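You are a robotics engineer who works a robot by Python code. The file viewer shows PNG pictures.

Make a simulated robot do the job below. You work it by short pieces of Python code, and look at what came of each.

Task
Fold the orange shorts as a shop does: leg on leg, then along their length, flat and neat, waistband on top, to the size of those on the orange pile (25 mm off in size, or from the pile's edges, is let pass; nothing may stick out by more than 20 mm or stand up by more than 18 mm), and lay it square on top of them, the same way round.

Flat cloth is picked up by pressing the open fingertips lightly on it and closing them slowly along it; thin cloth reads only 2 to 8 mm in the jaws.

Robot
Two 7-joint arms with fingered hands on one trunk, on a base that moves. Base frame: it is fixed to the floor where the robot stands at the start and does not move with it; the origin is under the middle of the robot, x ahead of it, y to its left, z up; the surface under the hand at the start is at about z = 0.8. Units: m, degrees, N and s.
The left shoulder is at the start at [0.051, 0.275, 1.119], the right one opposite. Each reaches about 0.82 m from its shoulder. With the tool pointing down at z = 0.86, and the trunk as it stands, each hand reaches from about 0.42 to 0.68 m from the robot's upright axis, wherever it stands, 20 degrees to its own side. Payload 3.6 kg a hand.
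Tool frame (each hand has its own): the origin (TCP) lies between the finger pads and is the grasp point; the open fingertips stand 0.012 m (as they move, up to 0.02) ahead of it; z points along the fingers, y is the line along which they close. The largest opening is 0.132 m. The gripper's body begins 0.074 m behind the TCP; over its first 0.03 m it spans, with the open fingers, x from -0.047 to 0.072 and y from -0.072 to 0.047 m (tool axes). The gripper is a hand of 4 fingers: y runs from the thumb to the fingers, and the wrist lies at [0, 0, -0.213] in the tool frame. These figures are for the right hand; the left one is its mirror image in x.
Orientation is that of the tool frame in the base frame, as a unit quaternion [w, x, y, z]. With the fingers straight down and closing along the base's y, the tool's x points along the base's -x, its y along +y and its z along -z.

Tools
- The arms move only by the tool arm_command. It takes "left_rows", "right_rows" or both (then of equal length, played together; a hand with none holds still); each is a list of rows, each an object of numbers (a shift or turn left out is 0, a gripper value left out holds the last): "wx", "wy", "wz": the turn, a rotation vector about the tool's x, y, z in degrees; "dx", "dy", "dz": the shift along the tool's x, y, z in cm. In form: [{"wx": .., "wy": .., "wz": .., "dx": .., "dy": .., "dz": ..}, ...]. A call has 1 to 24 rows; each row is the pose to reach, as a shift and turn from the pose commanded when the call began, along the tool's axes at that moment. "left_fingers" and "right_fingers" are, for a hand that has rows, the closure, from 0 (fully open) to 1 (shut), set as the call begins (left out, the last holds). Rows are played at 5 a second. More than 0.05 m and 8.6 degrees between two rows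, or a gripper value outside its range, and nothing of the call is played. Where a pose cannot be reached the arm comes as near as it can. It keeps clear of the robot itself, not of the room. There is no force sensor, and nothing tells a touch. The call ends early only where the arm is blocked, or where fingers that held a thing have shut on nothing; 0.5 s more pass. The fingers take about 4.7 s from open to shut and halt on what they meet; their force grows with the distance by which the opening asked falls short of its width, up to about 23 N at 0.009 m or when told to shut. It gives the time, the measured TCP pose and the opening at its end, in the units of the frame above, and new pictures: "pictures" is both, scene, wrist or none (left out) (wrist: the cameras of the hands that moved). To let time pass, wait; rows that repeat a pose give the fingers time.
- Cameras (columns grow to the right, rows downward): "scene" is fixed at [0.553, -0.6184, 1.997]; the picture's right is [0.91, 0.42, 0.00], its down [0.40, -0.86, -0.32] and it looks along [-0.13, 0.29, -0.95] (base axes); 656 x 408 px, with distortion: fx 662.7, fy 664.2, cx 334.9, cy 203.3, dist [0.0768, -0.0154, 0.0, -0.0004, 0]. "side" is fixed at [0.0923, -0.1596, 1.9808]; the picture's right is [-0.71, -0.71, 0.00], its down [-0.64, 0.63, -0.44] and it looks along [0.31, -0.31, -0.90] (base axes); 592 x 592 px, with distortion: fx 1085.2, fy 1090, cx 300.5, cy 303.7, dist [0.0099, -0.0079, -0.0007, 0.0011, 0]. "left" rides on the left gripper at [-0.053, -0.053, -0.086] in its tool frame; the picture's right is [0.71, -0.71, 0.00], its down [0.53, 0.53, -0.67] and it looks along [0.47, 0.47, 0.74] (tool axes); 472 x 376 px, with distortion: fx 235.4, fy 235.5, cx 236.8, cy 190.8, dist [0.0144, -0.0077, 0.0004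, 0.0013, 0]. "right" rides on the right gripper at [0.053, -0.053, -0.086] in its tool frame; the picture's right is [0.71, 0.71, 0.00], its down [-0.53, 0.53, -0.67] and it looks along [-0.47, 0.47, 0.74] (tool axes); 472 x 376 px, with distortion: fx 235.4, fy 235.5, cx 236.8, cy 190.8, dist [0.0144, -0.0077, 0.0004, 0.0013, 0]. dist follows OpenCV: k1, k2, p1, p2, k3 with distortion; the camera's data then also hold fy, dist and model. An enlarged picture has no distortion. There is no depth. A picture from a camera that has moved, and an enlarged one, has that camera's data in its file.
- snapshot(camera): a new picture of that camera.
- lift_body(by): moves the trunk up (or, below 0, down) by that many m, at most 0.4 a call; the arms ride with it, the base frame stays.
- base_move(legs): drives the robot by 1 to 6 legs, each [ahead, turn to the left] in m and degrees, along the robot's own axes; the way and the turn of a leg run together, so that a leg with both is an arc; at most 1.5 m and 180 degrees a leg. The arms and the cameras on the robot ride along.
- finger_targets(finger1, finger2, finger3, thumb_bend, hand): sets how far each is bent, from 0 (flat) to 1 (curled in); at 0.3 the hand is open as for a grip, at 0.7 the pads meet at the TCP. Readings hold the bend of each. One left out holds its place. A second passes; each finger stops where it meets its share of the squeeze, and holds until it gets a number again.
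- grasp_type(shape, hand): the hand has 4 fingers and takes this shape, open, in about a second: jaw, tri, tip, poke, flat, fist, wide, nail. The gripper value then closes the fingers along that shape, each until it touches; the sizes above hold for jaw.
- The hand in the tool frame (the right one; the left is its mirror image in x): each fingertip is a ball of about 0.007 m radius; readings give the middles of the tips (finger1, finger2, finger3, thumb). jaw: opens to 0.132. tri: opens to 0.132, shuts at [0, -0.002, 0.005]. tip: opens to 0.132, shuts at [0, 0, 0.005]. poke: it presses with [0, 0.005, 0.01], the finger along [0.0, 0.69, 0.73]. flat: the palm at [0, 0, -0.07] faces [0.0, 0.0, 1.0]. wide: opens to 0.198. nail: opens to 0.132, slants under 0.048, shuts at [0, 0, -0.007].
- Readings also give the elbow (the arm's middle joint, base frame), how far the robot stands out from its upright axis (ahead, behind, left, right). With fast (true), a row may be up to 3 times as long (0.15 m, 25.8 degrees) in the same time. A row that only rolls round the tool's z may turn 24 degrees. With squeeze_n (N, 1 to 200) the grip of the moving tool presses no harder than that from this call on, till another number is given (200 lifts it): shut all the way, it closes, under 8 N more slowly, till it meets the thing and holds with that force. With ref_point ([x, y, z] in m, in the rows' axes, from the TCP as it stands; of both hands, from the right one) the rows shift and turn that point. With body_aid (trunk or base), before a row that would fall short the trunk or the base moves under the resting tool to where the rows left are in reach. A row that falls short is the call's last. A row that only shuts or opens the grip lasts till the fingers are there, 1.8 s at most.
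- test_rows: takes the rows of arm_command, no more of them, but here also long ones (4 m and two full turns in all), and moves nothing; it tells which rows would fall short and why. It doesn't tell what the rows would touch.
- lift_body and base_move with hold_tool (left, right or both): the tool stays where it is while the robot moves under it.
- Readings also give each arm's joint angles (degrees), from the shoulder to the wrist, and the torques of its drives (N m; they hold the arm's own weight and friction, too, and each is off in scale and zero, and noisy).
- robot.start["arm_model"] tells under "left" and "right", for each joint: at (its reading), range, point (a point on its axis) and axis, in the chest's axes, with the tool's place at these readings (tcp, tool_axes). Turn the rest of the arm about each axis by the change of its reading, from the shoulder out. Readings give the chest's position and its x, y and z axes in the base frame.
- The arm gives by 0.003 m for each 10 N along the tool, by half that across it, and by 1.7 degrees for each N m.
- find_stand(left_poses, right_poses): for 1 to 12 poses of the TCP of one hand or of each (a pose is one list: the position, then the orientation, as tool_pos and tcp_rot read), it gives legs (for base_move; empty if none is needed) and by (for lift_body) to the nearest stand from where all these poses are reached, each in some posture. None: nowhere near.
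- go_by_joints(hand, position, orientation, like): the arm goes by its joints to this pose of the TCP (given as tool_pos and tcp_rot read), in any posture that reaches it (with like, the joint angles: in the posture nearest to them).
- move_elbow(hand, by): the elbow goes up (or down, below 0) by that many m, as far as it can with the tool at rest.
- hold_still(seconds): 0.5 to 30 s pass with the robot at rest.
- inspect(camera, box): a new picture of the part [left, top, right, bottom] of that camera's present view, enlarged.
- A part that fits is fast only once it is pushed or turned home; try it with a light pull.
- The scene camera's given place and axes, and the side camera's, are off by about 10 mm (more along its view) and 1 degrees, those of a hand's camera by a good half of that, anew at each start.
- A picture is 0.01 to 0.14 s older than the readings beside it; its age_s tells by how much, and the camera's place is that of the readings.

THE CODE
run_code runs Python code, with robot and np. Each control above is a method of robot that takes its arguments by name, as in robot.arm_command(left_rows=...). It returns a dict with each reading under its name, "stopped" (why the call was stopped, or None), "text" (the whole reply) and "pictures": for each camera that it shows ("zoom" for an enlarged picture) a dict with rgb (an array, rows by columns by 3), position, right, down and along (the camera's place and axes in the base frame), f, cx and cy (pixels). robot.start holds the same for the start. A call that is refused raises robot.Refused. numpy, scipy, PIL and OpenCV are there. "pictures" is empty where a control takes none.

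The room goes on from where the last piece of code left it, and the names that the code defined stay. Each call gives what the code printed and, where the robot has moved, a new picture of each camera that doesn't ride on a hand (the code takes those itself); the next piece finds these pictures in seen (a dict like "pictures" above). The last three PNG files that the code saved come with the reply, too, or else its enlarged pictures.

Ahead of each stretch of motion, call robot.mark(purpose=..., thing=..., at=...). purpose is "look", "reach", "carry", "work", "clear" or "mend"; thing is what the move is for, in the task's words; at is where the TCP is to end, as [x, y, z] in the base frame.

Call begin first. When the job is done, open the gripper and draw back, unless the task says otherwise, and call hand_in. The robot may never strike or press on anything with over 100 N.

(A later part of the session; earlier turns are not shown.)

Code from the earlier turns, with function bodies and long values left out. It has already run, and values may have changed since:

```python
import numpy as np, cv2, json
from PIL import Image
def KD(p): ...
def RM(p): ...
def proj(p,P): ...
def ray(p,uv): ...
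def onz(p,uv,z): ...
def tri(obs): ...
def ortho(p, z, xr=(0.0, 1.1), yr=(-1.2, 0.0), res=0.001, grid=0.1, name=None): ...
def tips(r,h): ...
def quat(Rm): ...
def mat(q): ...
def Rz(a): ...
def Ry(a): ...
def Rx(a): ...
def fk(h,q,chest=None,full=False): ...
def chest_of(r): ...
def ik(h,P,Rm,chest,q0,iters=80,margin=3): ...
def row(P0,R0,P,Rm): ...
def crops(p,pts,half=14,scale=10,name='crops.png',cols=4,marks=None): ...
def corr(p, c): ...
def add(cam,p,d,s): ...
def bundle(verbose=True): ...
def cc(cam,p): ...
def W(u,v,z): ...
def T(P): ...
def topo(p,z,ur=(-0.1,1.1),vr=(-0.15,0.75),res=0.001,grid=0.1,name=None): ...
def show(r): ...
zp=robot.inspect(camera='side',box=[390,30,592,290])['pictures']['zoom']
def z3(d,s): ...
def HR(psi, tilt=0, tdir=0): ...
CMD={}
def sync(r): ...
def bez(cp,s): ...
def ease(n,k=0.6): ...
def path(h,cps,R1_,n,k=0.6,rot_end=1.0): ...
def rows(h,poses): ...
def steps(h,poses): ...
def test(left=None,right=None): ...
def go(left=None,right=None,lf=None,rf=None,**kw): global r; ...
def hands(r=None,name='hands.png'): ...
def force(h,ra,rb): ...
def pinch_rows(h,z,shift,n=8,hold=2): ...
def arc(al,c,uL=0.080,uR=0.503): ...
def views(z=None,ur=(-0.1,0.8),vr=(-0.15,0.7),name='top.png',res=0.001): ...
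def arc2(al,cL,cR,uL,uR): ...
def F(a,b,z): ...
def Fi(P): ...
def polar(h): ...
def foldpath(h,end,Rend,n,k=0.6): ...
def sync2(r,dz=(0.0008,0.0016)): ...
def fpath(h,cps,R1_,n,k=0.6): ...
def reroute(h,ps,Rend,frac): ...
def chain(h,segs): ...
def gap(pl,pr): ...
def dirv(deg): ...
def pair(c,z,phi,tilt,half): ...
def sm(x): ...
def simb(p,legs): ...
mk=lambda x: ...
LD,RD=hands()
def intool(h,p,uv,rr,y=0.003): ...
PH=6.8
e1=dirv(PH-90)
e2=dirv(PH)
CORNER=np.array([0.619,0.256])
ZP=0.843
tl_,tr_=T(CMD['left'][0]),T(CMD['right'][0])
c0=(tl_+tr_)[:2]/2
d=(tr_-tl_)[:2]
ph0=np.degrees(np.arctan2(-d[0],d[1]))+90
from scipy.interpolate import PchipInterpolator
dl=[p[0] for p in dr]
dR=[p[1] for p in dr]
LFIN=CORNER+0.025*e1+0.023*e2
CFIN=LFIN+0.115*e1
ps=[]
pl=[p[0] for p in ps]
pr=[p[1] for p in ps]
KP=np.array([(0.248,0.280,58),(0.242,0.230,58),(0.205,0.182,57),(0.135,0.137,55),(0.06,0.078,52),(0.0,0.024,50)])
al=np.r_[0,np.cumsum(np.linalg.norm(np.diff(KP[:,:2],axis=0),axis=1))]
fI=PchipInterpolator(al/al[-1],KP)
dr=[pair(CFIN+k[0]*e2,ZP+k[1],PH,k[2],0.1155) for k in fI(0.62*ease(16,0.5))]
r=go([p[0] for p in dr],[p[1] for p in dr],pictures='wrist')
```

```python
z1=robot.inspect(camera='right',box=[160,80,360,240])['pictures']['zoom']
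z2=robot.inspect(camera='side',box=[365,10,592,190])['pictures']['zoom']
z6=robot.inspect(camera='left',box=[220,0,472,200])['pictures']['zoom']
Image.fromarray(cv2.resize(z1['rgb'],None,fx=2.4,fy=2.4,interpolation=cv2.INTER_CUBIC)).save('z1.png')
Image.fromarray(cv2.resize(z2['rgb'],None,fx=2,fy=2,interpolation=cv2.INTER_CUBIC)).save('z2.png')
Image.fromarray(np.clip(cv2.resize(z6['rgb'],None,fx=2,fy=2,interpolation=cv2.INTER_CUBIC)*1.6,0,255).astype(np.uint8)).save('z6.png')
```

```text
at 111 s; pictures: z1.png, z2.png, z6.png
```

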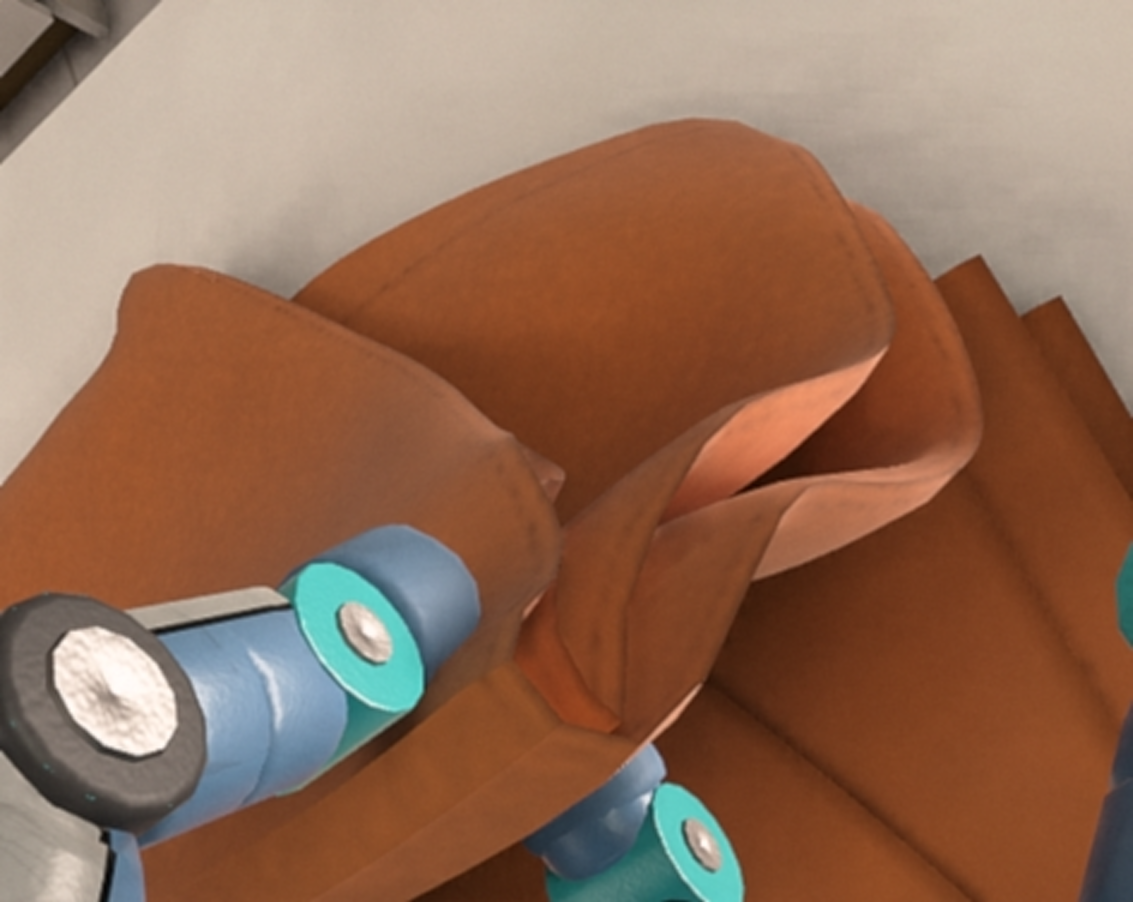

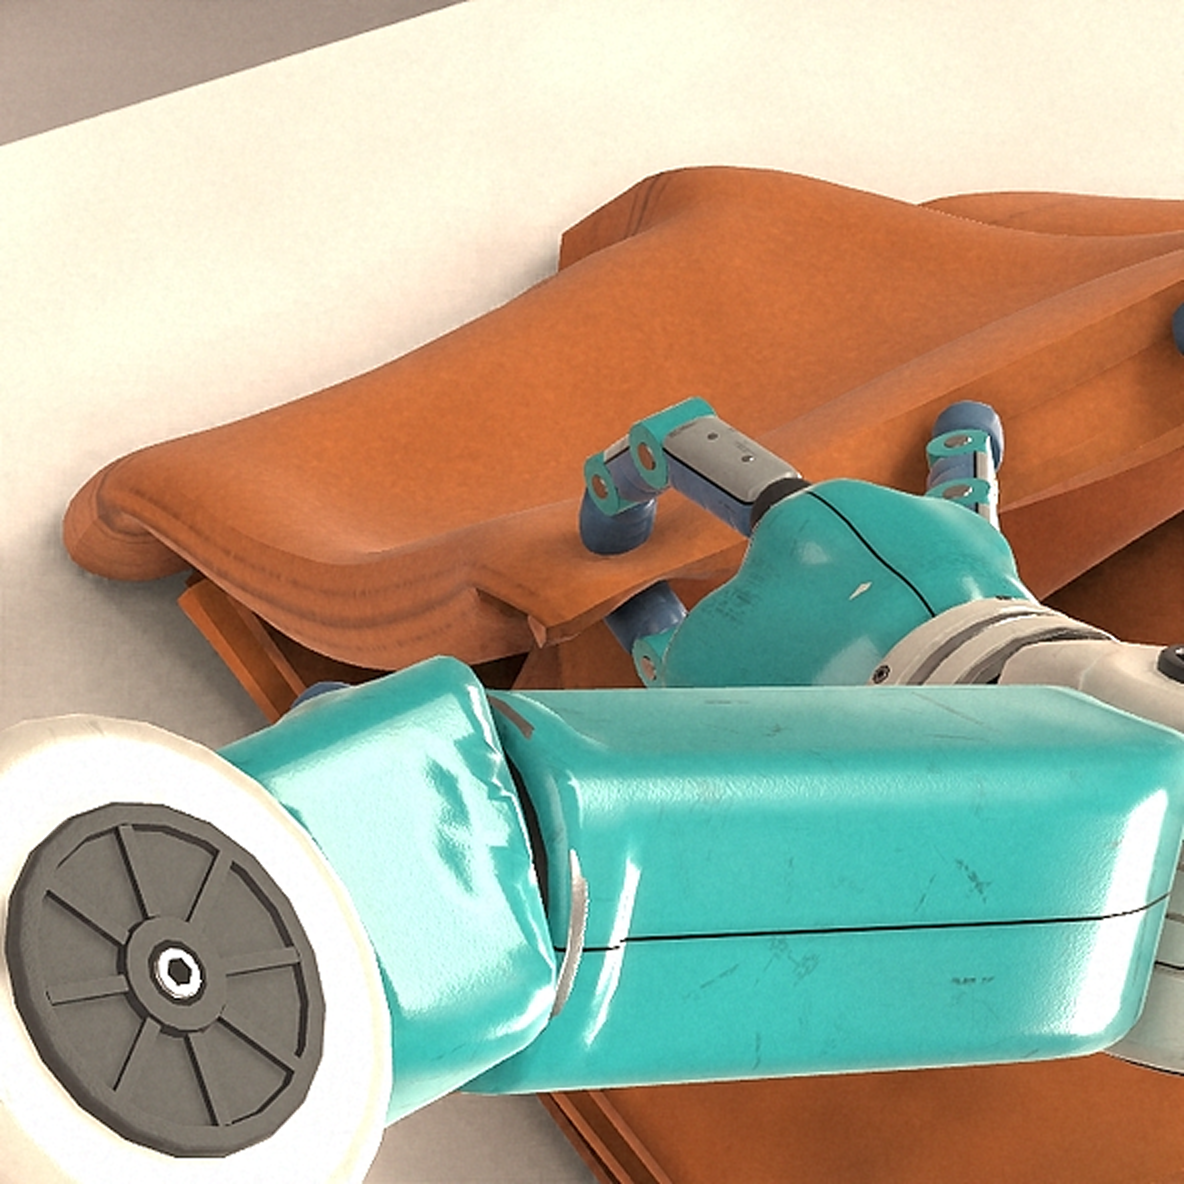

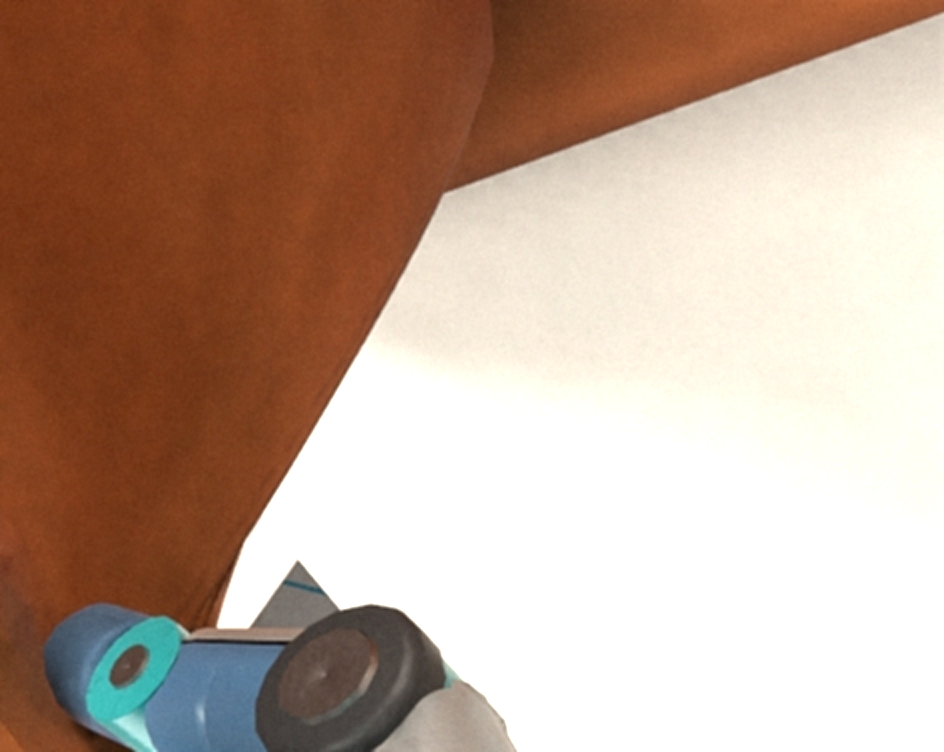

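```python
dr=[pair(CFIN+k[0]*e2,ZP+k[1],PH,k[2],0.1155) for k in fI(0.62+0.38*ease(13,0.6))]
r=go([p[0] for p in dr],[p[1] for p in dr],pictures='wrist');LE,RE=hands();print(T(r['left_elbow']),T(r['right_elbow']))
z2=robot.inspect(camera='side',box=[365,10,592,290])['pictures']['zoom']
Image.fromarray(cv2.resize(z2['rgb'],None,fx=2,fy=2,interpolation=cv2.INTER_CUBIC)).save('z2.png')
```

```text
left err uvz mm [1.1 1.2 2. ] rot [ 0.4 -0.2 -0.1]
right err uvz mm [-2.1  0.8  3.9] rot [0.3 0.1 0.4]
t 114.5 stopped None base uv [ 0.608 -0.2  ] hdg -8.5
left [0.6418 0.2829 0.868 ] w 0.0133 q [101.7, 19.4, -102.5, 106.8, -131.0, 90.5, -47.5] tq [10.8, 4.69, 3.91, -1.29, 0.31, 0.86, 0.09]
right [0.8679 0.3099 0.8719] w 0.0099 q [69.4, 60.7, -78.0, 119.9, -152.9, 58.3, 79.1] tq [12.16, 7.72, 3.95, 0.56, -0.22, 0.84, -0.08]
[0.42148888 0.19392371 1.1529    ] [1.13300367 0.00613362 1.0761    ]
at 114 s; pictures: scene, side, hands.png, z2.png
```

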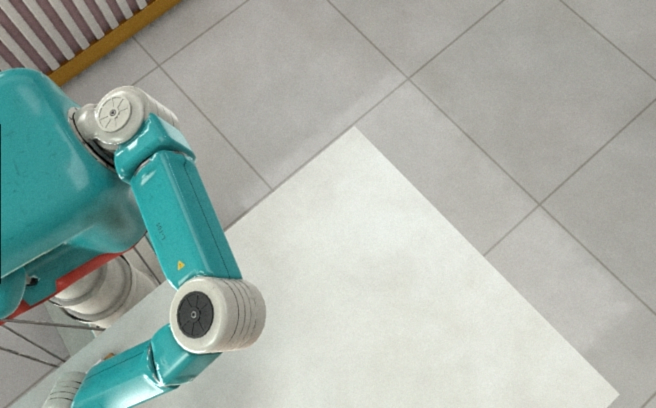

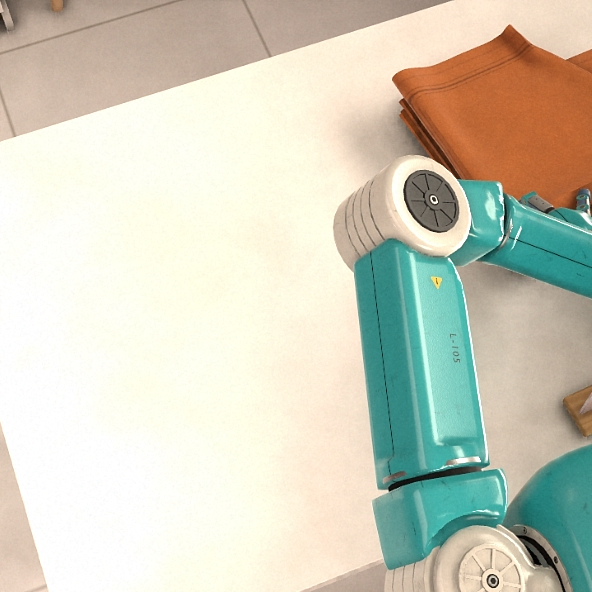

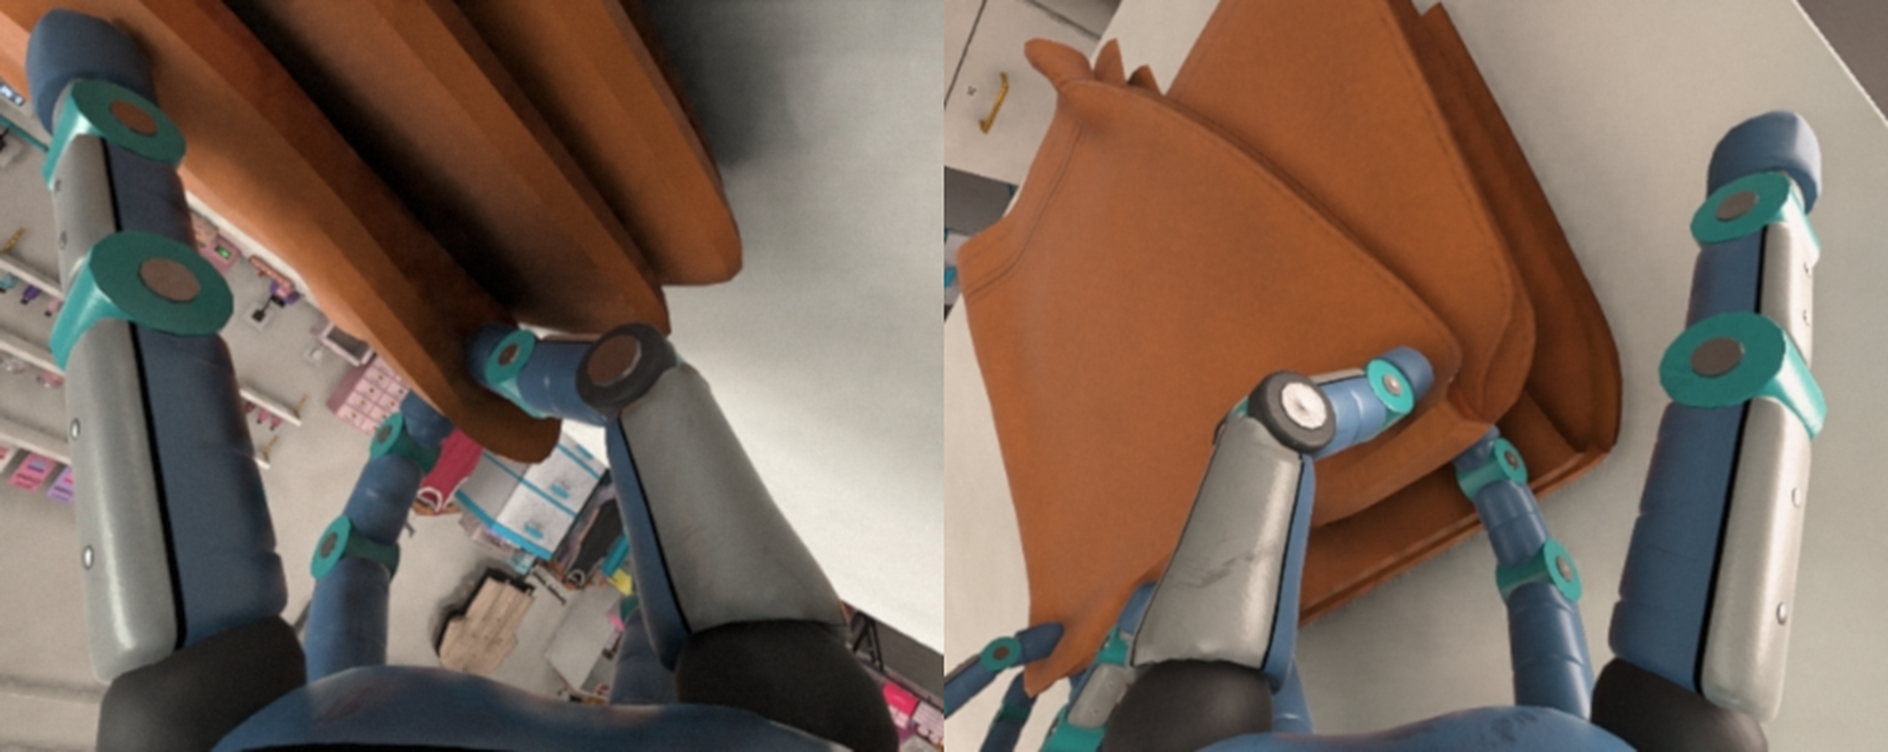

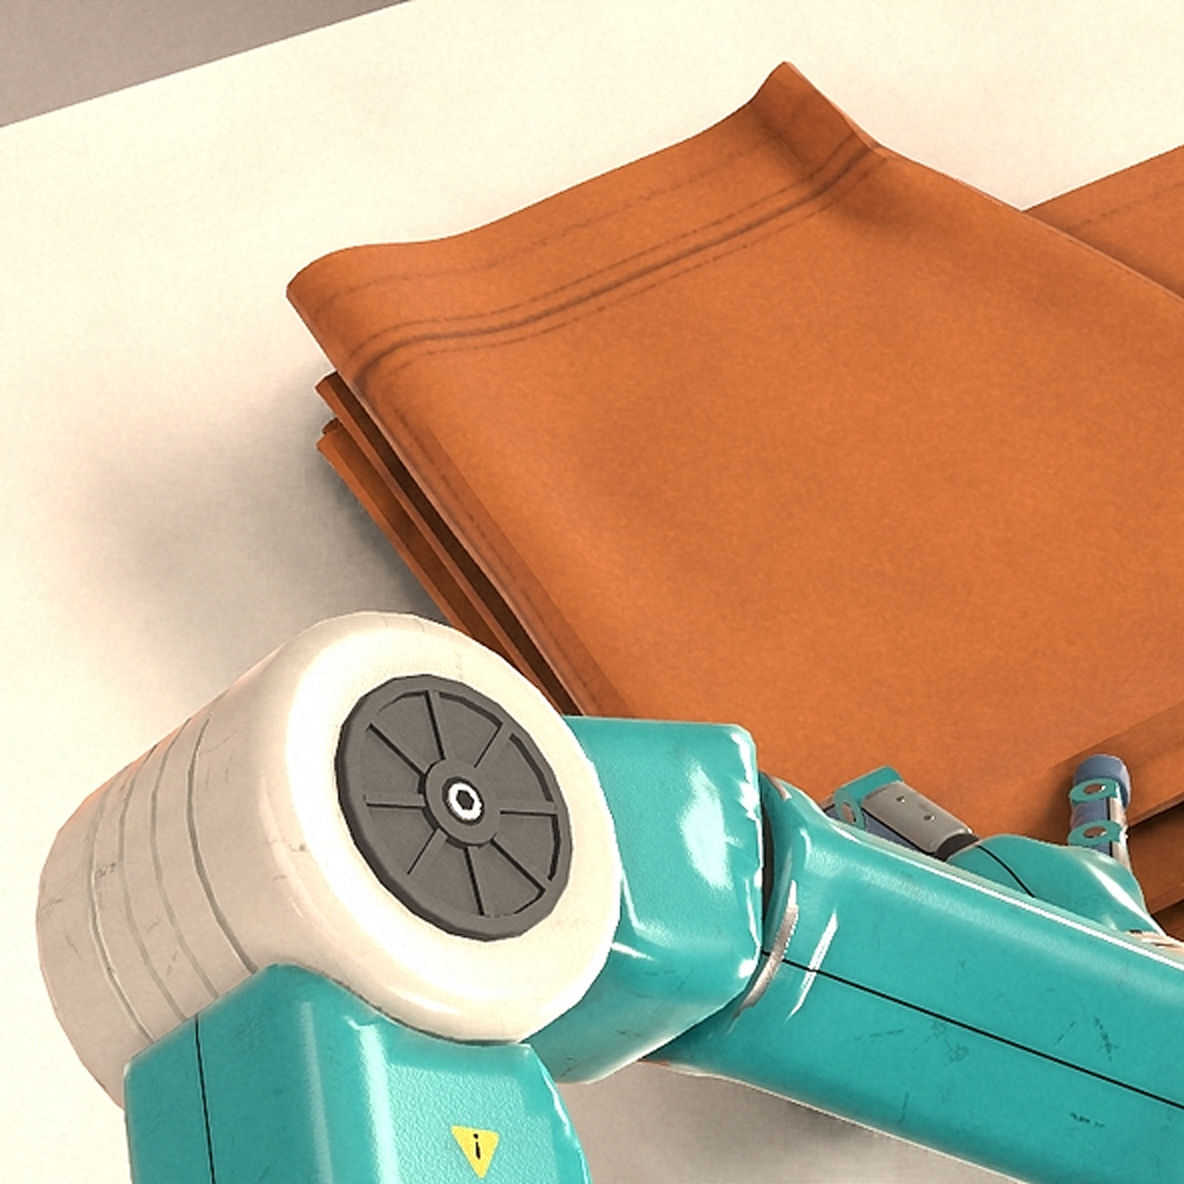

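```python
qs=cc('side',z2);qr=cc('right',RE)
for nm,a_,b_ in(('waist left',(288,292),(958,245)),('curl tip',(787,62),(1028,42)),('seam end',(880,148),(1092,82))):
    X,e=tri([(qs,np.array(a_)/2),(qr,(np.array(b_)-[944,0])/2)]);print(nm,T(X).round(3),e)
PO=np.array([(0.624,0.256),(0.590,0.520),(0.780,0.540),(0.787,0.50),(0.81,0.472),(0.888,0.482),(0.897,0.283)])
def outline(im,ur,vr,res,P=PO,col=(0,255,0)):
    pts=np.array([[(u-ur[0])/res,(vr[1]-v)/res] for u,v in P],np.int32);cv2.polylines(im,[pts],True,col,1);return im
UR,VR=(0.55,0.97),(0.2,0.6)
Image.fromarray(np.hstack([outline(topo(qs,0.856,UR,VR,0.0005,0.05),UR,VR,0.0005),outline(topo(qr,0.85,UR,VR,0.0005,0.05),UR,VR,0.0005)])).save('pile.png')
for h,p in(('left',LE),('right',RE)):
    x=np.array([0.019,0.003,-0.016]);print(h,'ridge end',T(np.array(r[h+'_tool_pos'])+mat(r[h+'_tcp_rot'])@x).round(3))
print('pile corner from left cam',T(onz(cc('left',LE),(668/2,322/2),0.838)[0]).round(3),T(onz(cc('left',LE),(741/2,268/2),0.823)[0]).round(3))
```

```text
waist left [0.587 0.54  0.869] [0.0075, 0.0075]
curl tip [0.751 0.546 0.883] [0.0001, 0.0001]
seam end [0.769 0.515 0.87 ] [0.0009, 0.0009]
left ridge end [0.624 0.27  0.88 ]
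right ridge end [0.889 0.298 0.88 ]
pile corner from left cam [0.623 0.26  0.838] [0.623 0.251 0.823]
at 114 s; pictures: pile.png
```

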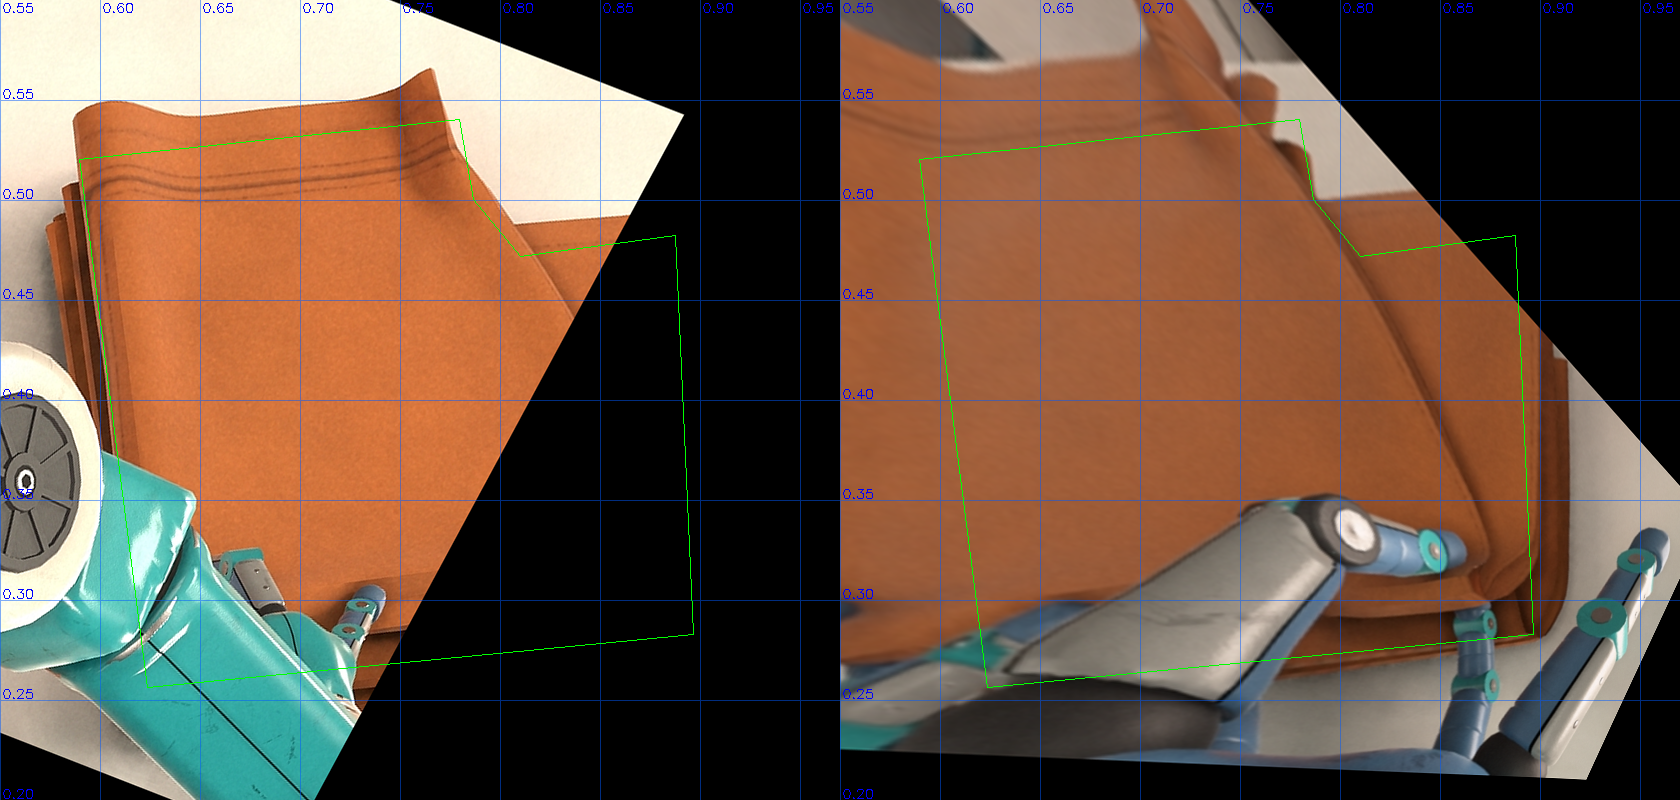

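```python
dr=[pair(CFIN-0.0145*s*e2,ZP+0.024-0.003*s,PH,50,0.1155) for s in ease(4,0.6)]
r=go([p[0] for p in dr],[p[1] for p in dr])
z2=robot.inspect(camera='side',box=[365,10,592,290])['pictures']['zoom'];RE=robot.snapshot(camera='right')['pictures']['right']
Image.fromarray(np.hstack([outline(topo(cc('side',z2),0.856,UR,VR,0.0005,0.05),UR,VR,0.0005),outline(topo(cc('right',RE),0.85,UR,VR,0.0005,0.05),UR,VR,0.0005)])).save('pile.png')
```

```text
left err uvz mm [1.  1.4 1.9] rot [ 0.3 -0.3 -0.2]
right err uvz mm [-1.9  0.7  4.3] rot [0.4 0.3 0.4]
t 115.7 stopped None base uv [ 0.608 -0.2  ] hdg -8.5
left [0.6433 0.2688 0.8649] w 0.0133 q [101.6, 18.1, -102.4, 108.2, -130.8, 92.4, -45.5] tq [10.53, 4.45, 3.92, -1.18, 0.48, 0.88, 0.09]
right [0.8698 0.2954 0.8693] w 0.0097 q [67.9, 62.1, -77.7, 122.9, -154.5, 59.3, 80.2] tq [10.86, 8.15, 4.1, 0.2, -0.33, 1.18, -0.01]
at 116 s; pictures: scene, side, pile.png
```

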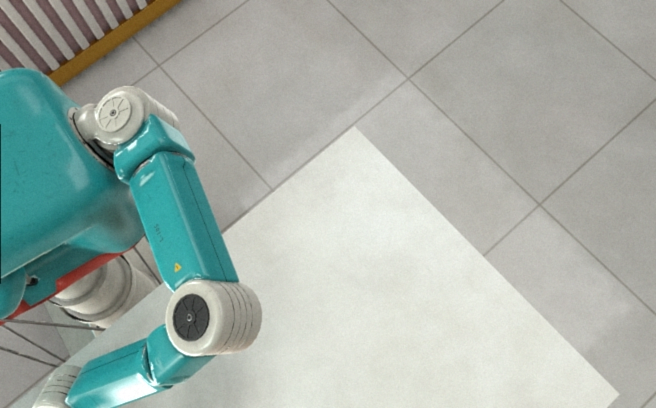

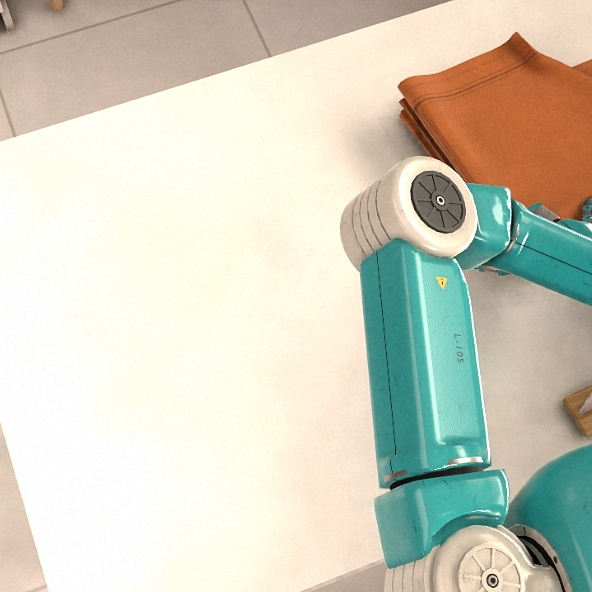

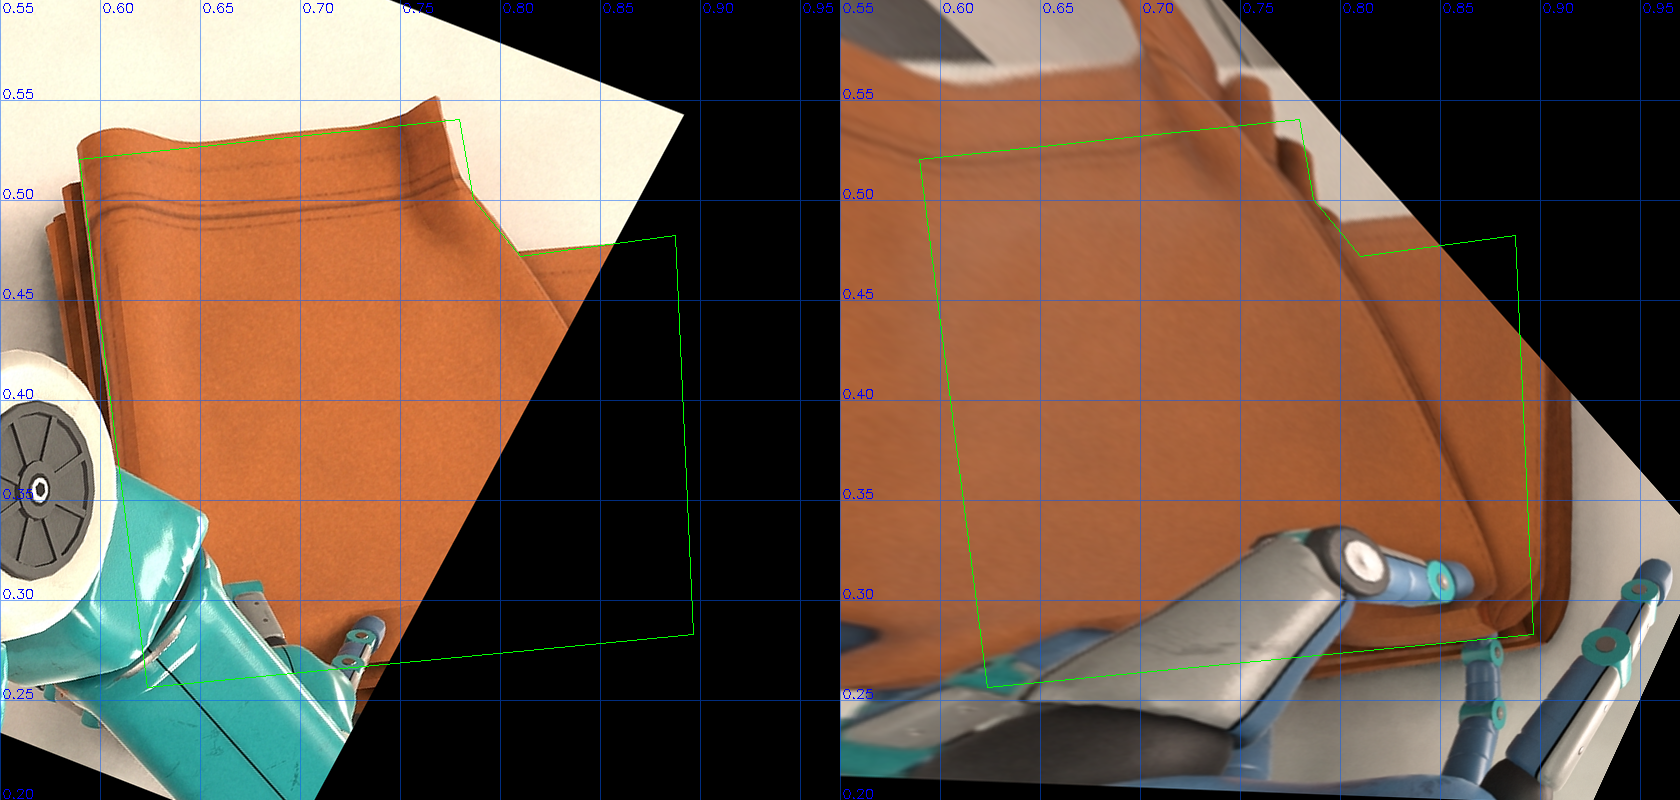

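```python
robot.mark(purpose='clear',thing='folded orange shorts on the pile',at=W(0.88,0.26,0.96).tolist())
cF=CFIN-0.0145*e2
KP2=np.array([(0,0.021,50),(-0.018,0.023,49),(-0.034,0.030,46),(-0.040,0.060,40),(-0.036,0.115,35)])
al=np.r_[0,np.cumsum(np.linalg.norm(np.diff(KP2[:,:2],axis=0),axis=1))];f2=PchipInterpolator(al/al[-1],KP2)
tt=np.r_[0,0,0.01,0.03,0.07,0.12,0.18,0.25,0.33,0.43,0.55,0.68,0.8,0.9,0.97,1.0]
dr=[pair(cF+k[0]*e2,ZP+k[1],PH,k[2],0.1155) for k in f2(tt)]
pl=[p[0] for p in dr];pr=[p[1] for p in dr];test(pl,pr)
r=go(pl,pr,lf=0.68,rf=0.68,pictures='wrist');LF_,RF_=hands()
z2=robot.inspect(camera='side',box=[365,10,592,290])['pictures']['zoom']
Image.fromarray(cv2.resize(z2['rgb'],None,fx=2,fy=2,interpolation=cv2.INTER_CUBIC)).save('z2.png')
Image.fromarray(np.hstack([outline(topo(cc('side',z2),0.856,UR,VR,0.0005,0.05),UR,VR,0.0005),outline(topo(cc('right',RF_),0.853,UR,VR,0.0005,0.05),UR,VR,0.0005)])).save('pile.png')
```

```text
left max step [0.016 2.617]
right max step [0.016 2.617]
every row is in reach
left fingertips at the last pose, as now bent (base frame): [[0.293, -0.865, 0.959], [0.328, -0.787, 0.965], [0.34, -0.712, 0.955], [0.316, -0.783, 0.956]]
right fingertips at the last pose, as now bent (base frame): [[0.229, -1.084, 0.961], [0.245, -1.003, 0.952], [0.275, -0.932, 0.959], [0.258, -1.007, 0.962]]
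left err uvz mm [ 0.6 -0.2  1.7] rot [ 0.2 -0.1 -0.1]
right err uvz mm [-0.4 -0.4  3.4] rot [0.3 0.1 0.2]
t 120.0 stopped None base uv [ 0.608 -0.2  ] hdg -8.5
left [0.6472 0.2314 0.9587] w 0.0425 q [108.0, 27.3, -85.7, 112.0, -107.9, 92.6, -57.1] tq [10.95, 4.78, 5.19, -2.15, -0.44, 0.03, 0.06]
right [0.8756 0.2585 0.9624] w 0.0418 q [84.2, 68.9, -72.3, 125.7, -115.3, 68.9, 66.4] tq [12.28, 4.03, 5.23, 0.09, -0.5, -0.18, 0.05]
at 120 s; pictures: scene, side, hands.png, z2.png, pile.png
```

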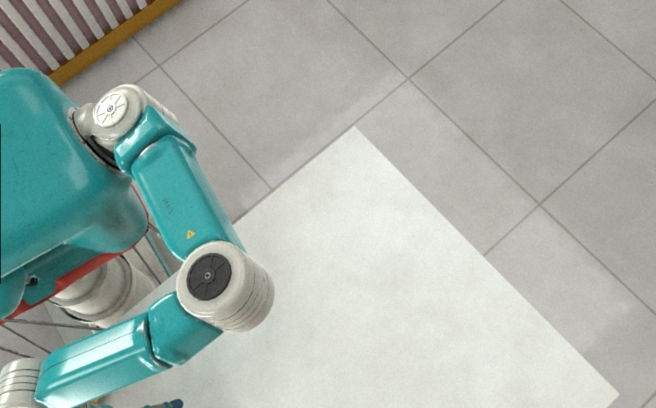

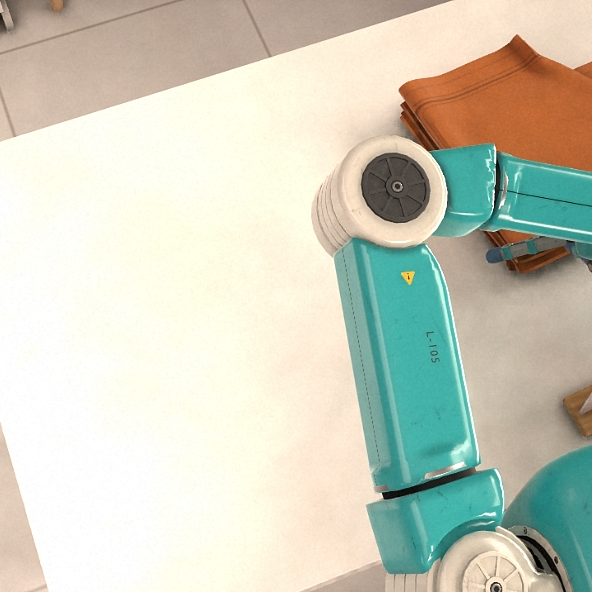

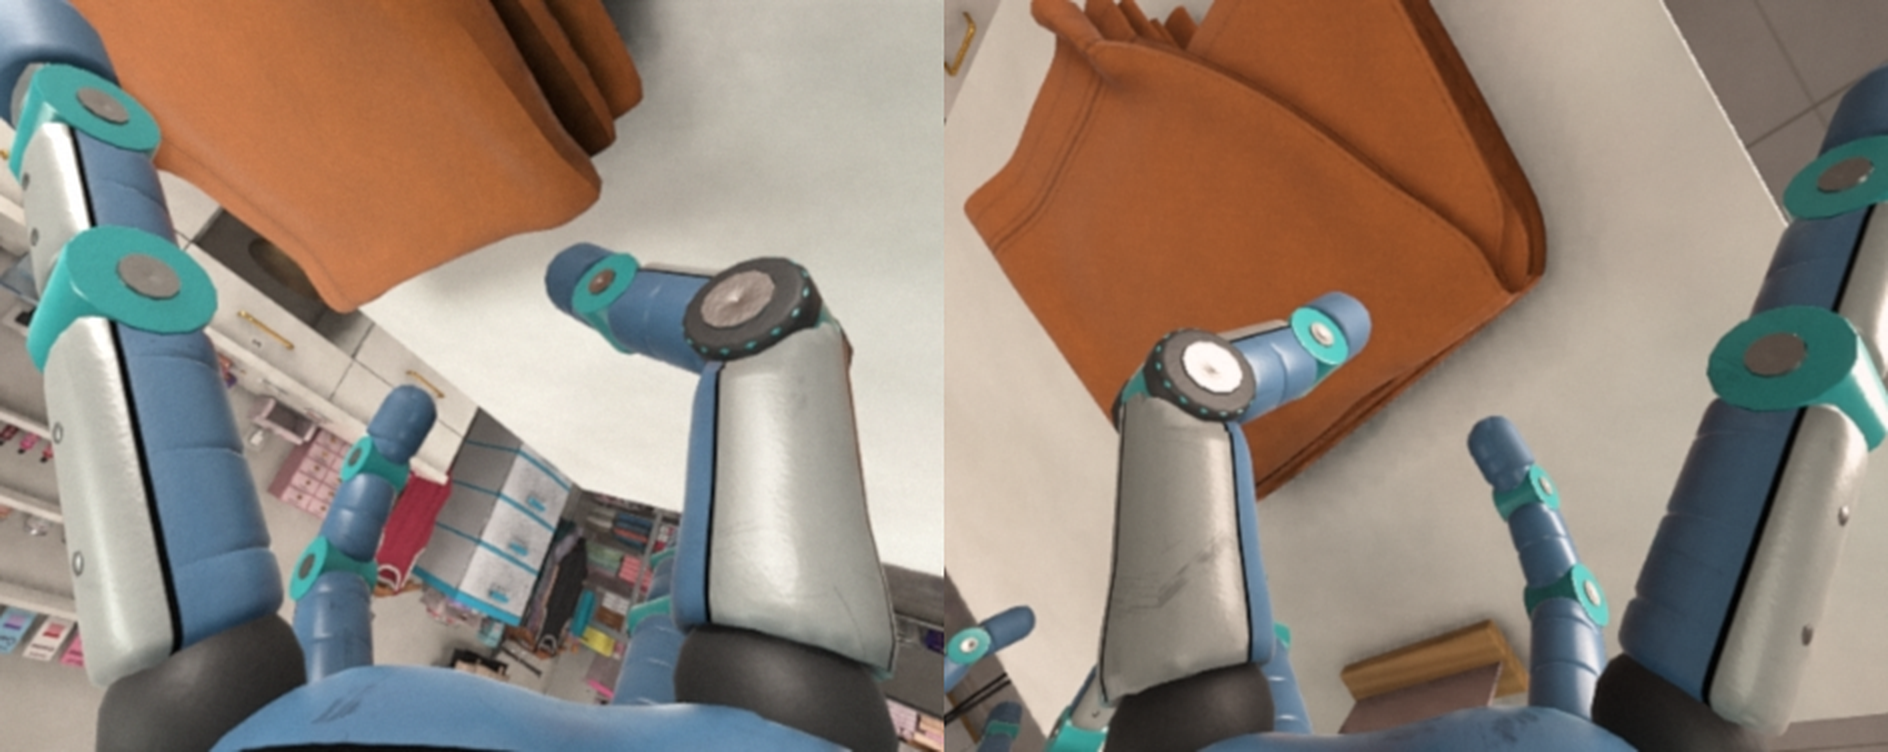

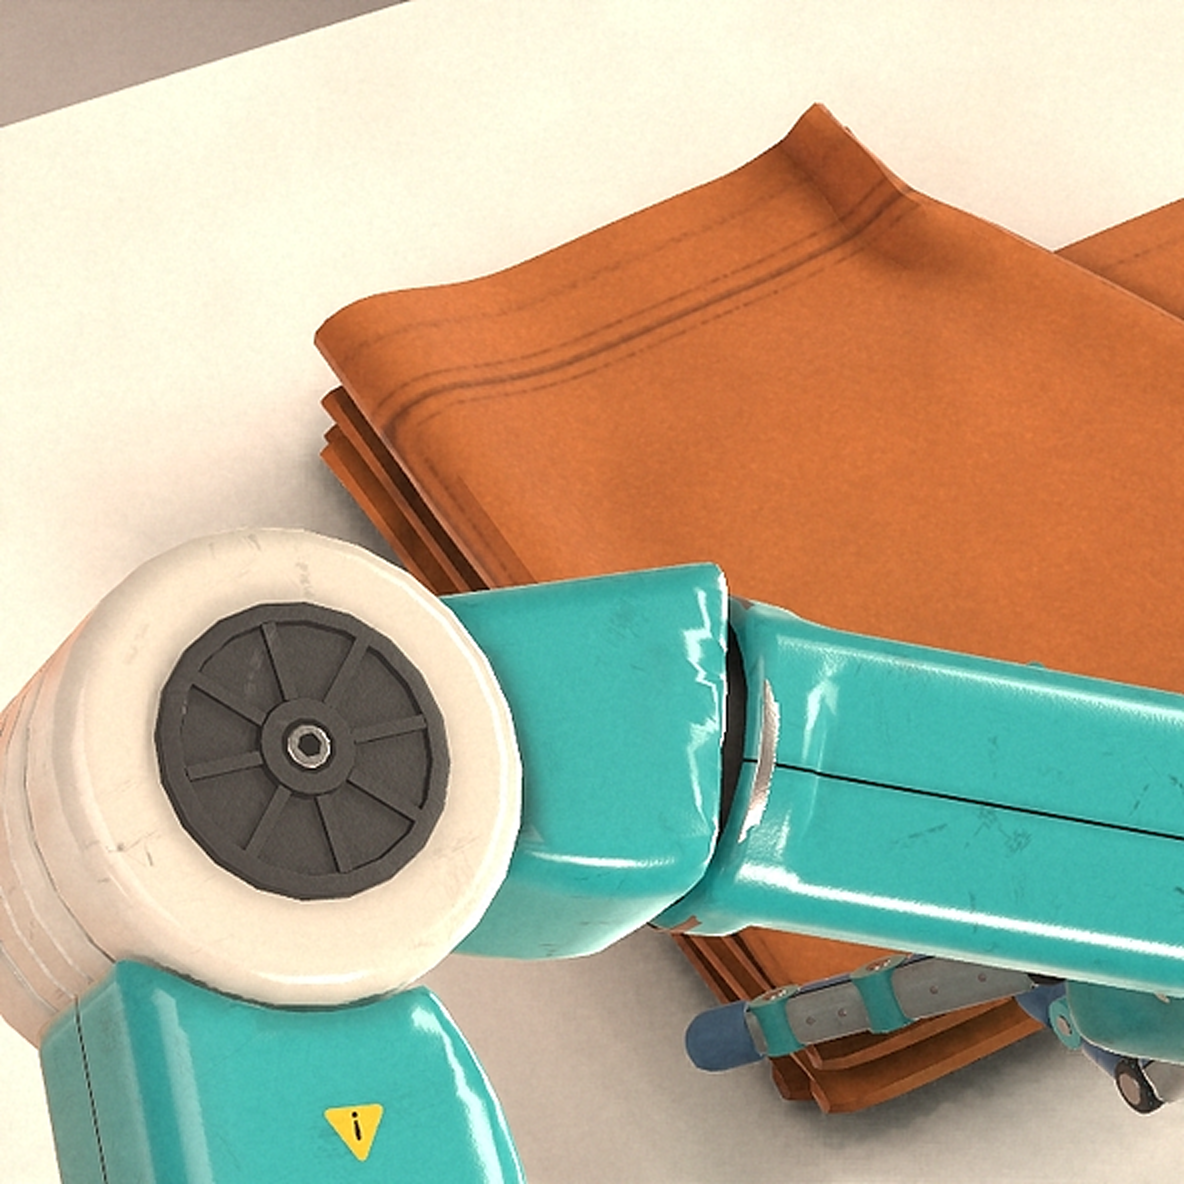

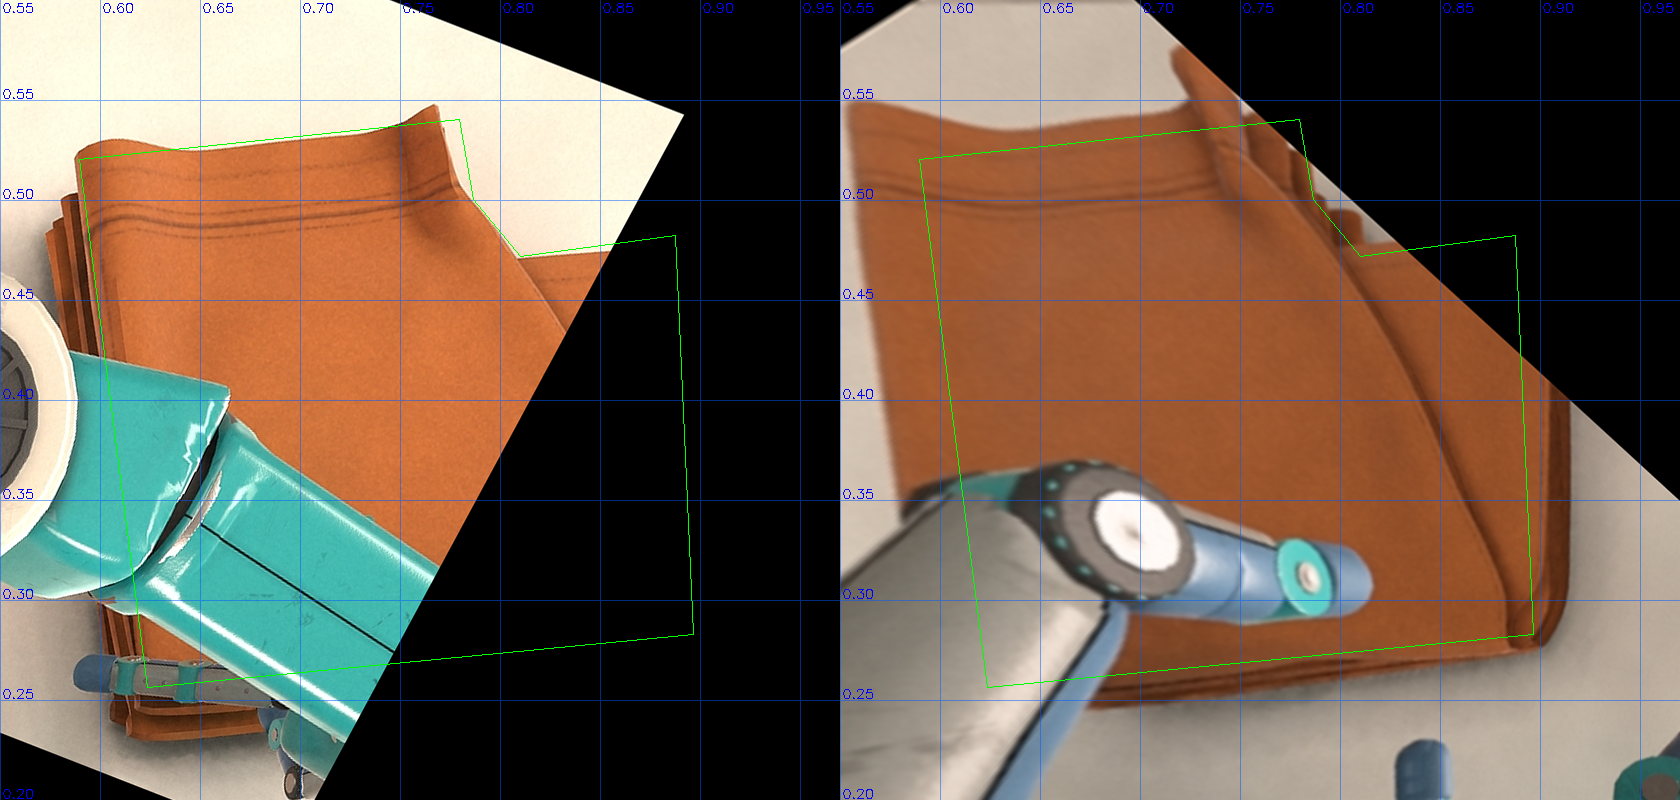

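```python
zr3=robot.inspect(camera='right',box=[0,0,160,140])['pictures']['zoom']
zl3=robot.inspect(camera='left',box=[60,0,340,180])['pictures']['zoom']
zs3=robot.inspect(camera='side',box=[480,15,570,105])['pictures']['zoom']
Image.fromarray(np.hstack([cv2.resize(zr3['rgb'],None,fx=2,fy=2,interpolation=cv2.INTER_CUBIC),cv2.resize(zl3['rgb'],None,fx=2,fy=2,interpolation=cv2.INTER_CUBIC)])).save('z1.png')
Image.fromarray(zs3['rgb']).save('z3.png')
a0=topo(cc('side',zp),0.83,(0.56,0.72),(0.22,0.56),0.0004,0.02);a1=topo(cc('side',z2),0.83,(0.56,0.72),(0.22,0.56),0.0004,0.02)
Image.fromarray(np.hstack([a0,a1])).save('shift.png')
```

```text
at 120 s; pictures: z1.png, z3.png, shift.png
```

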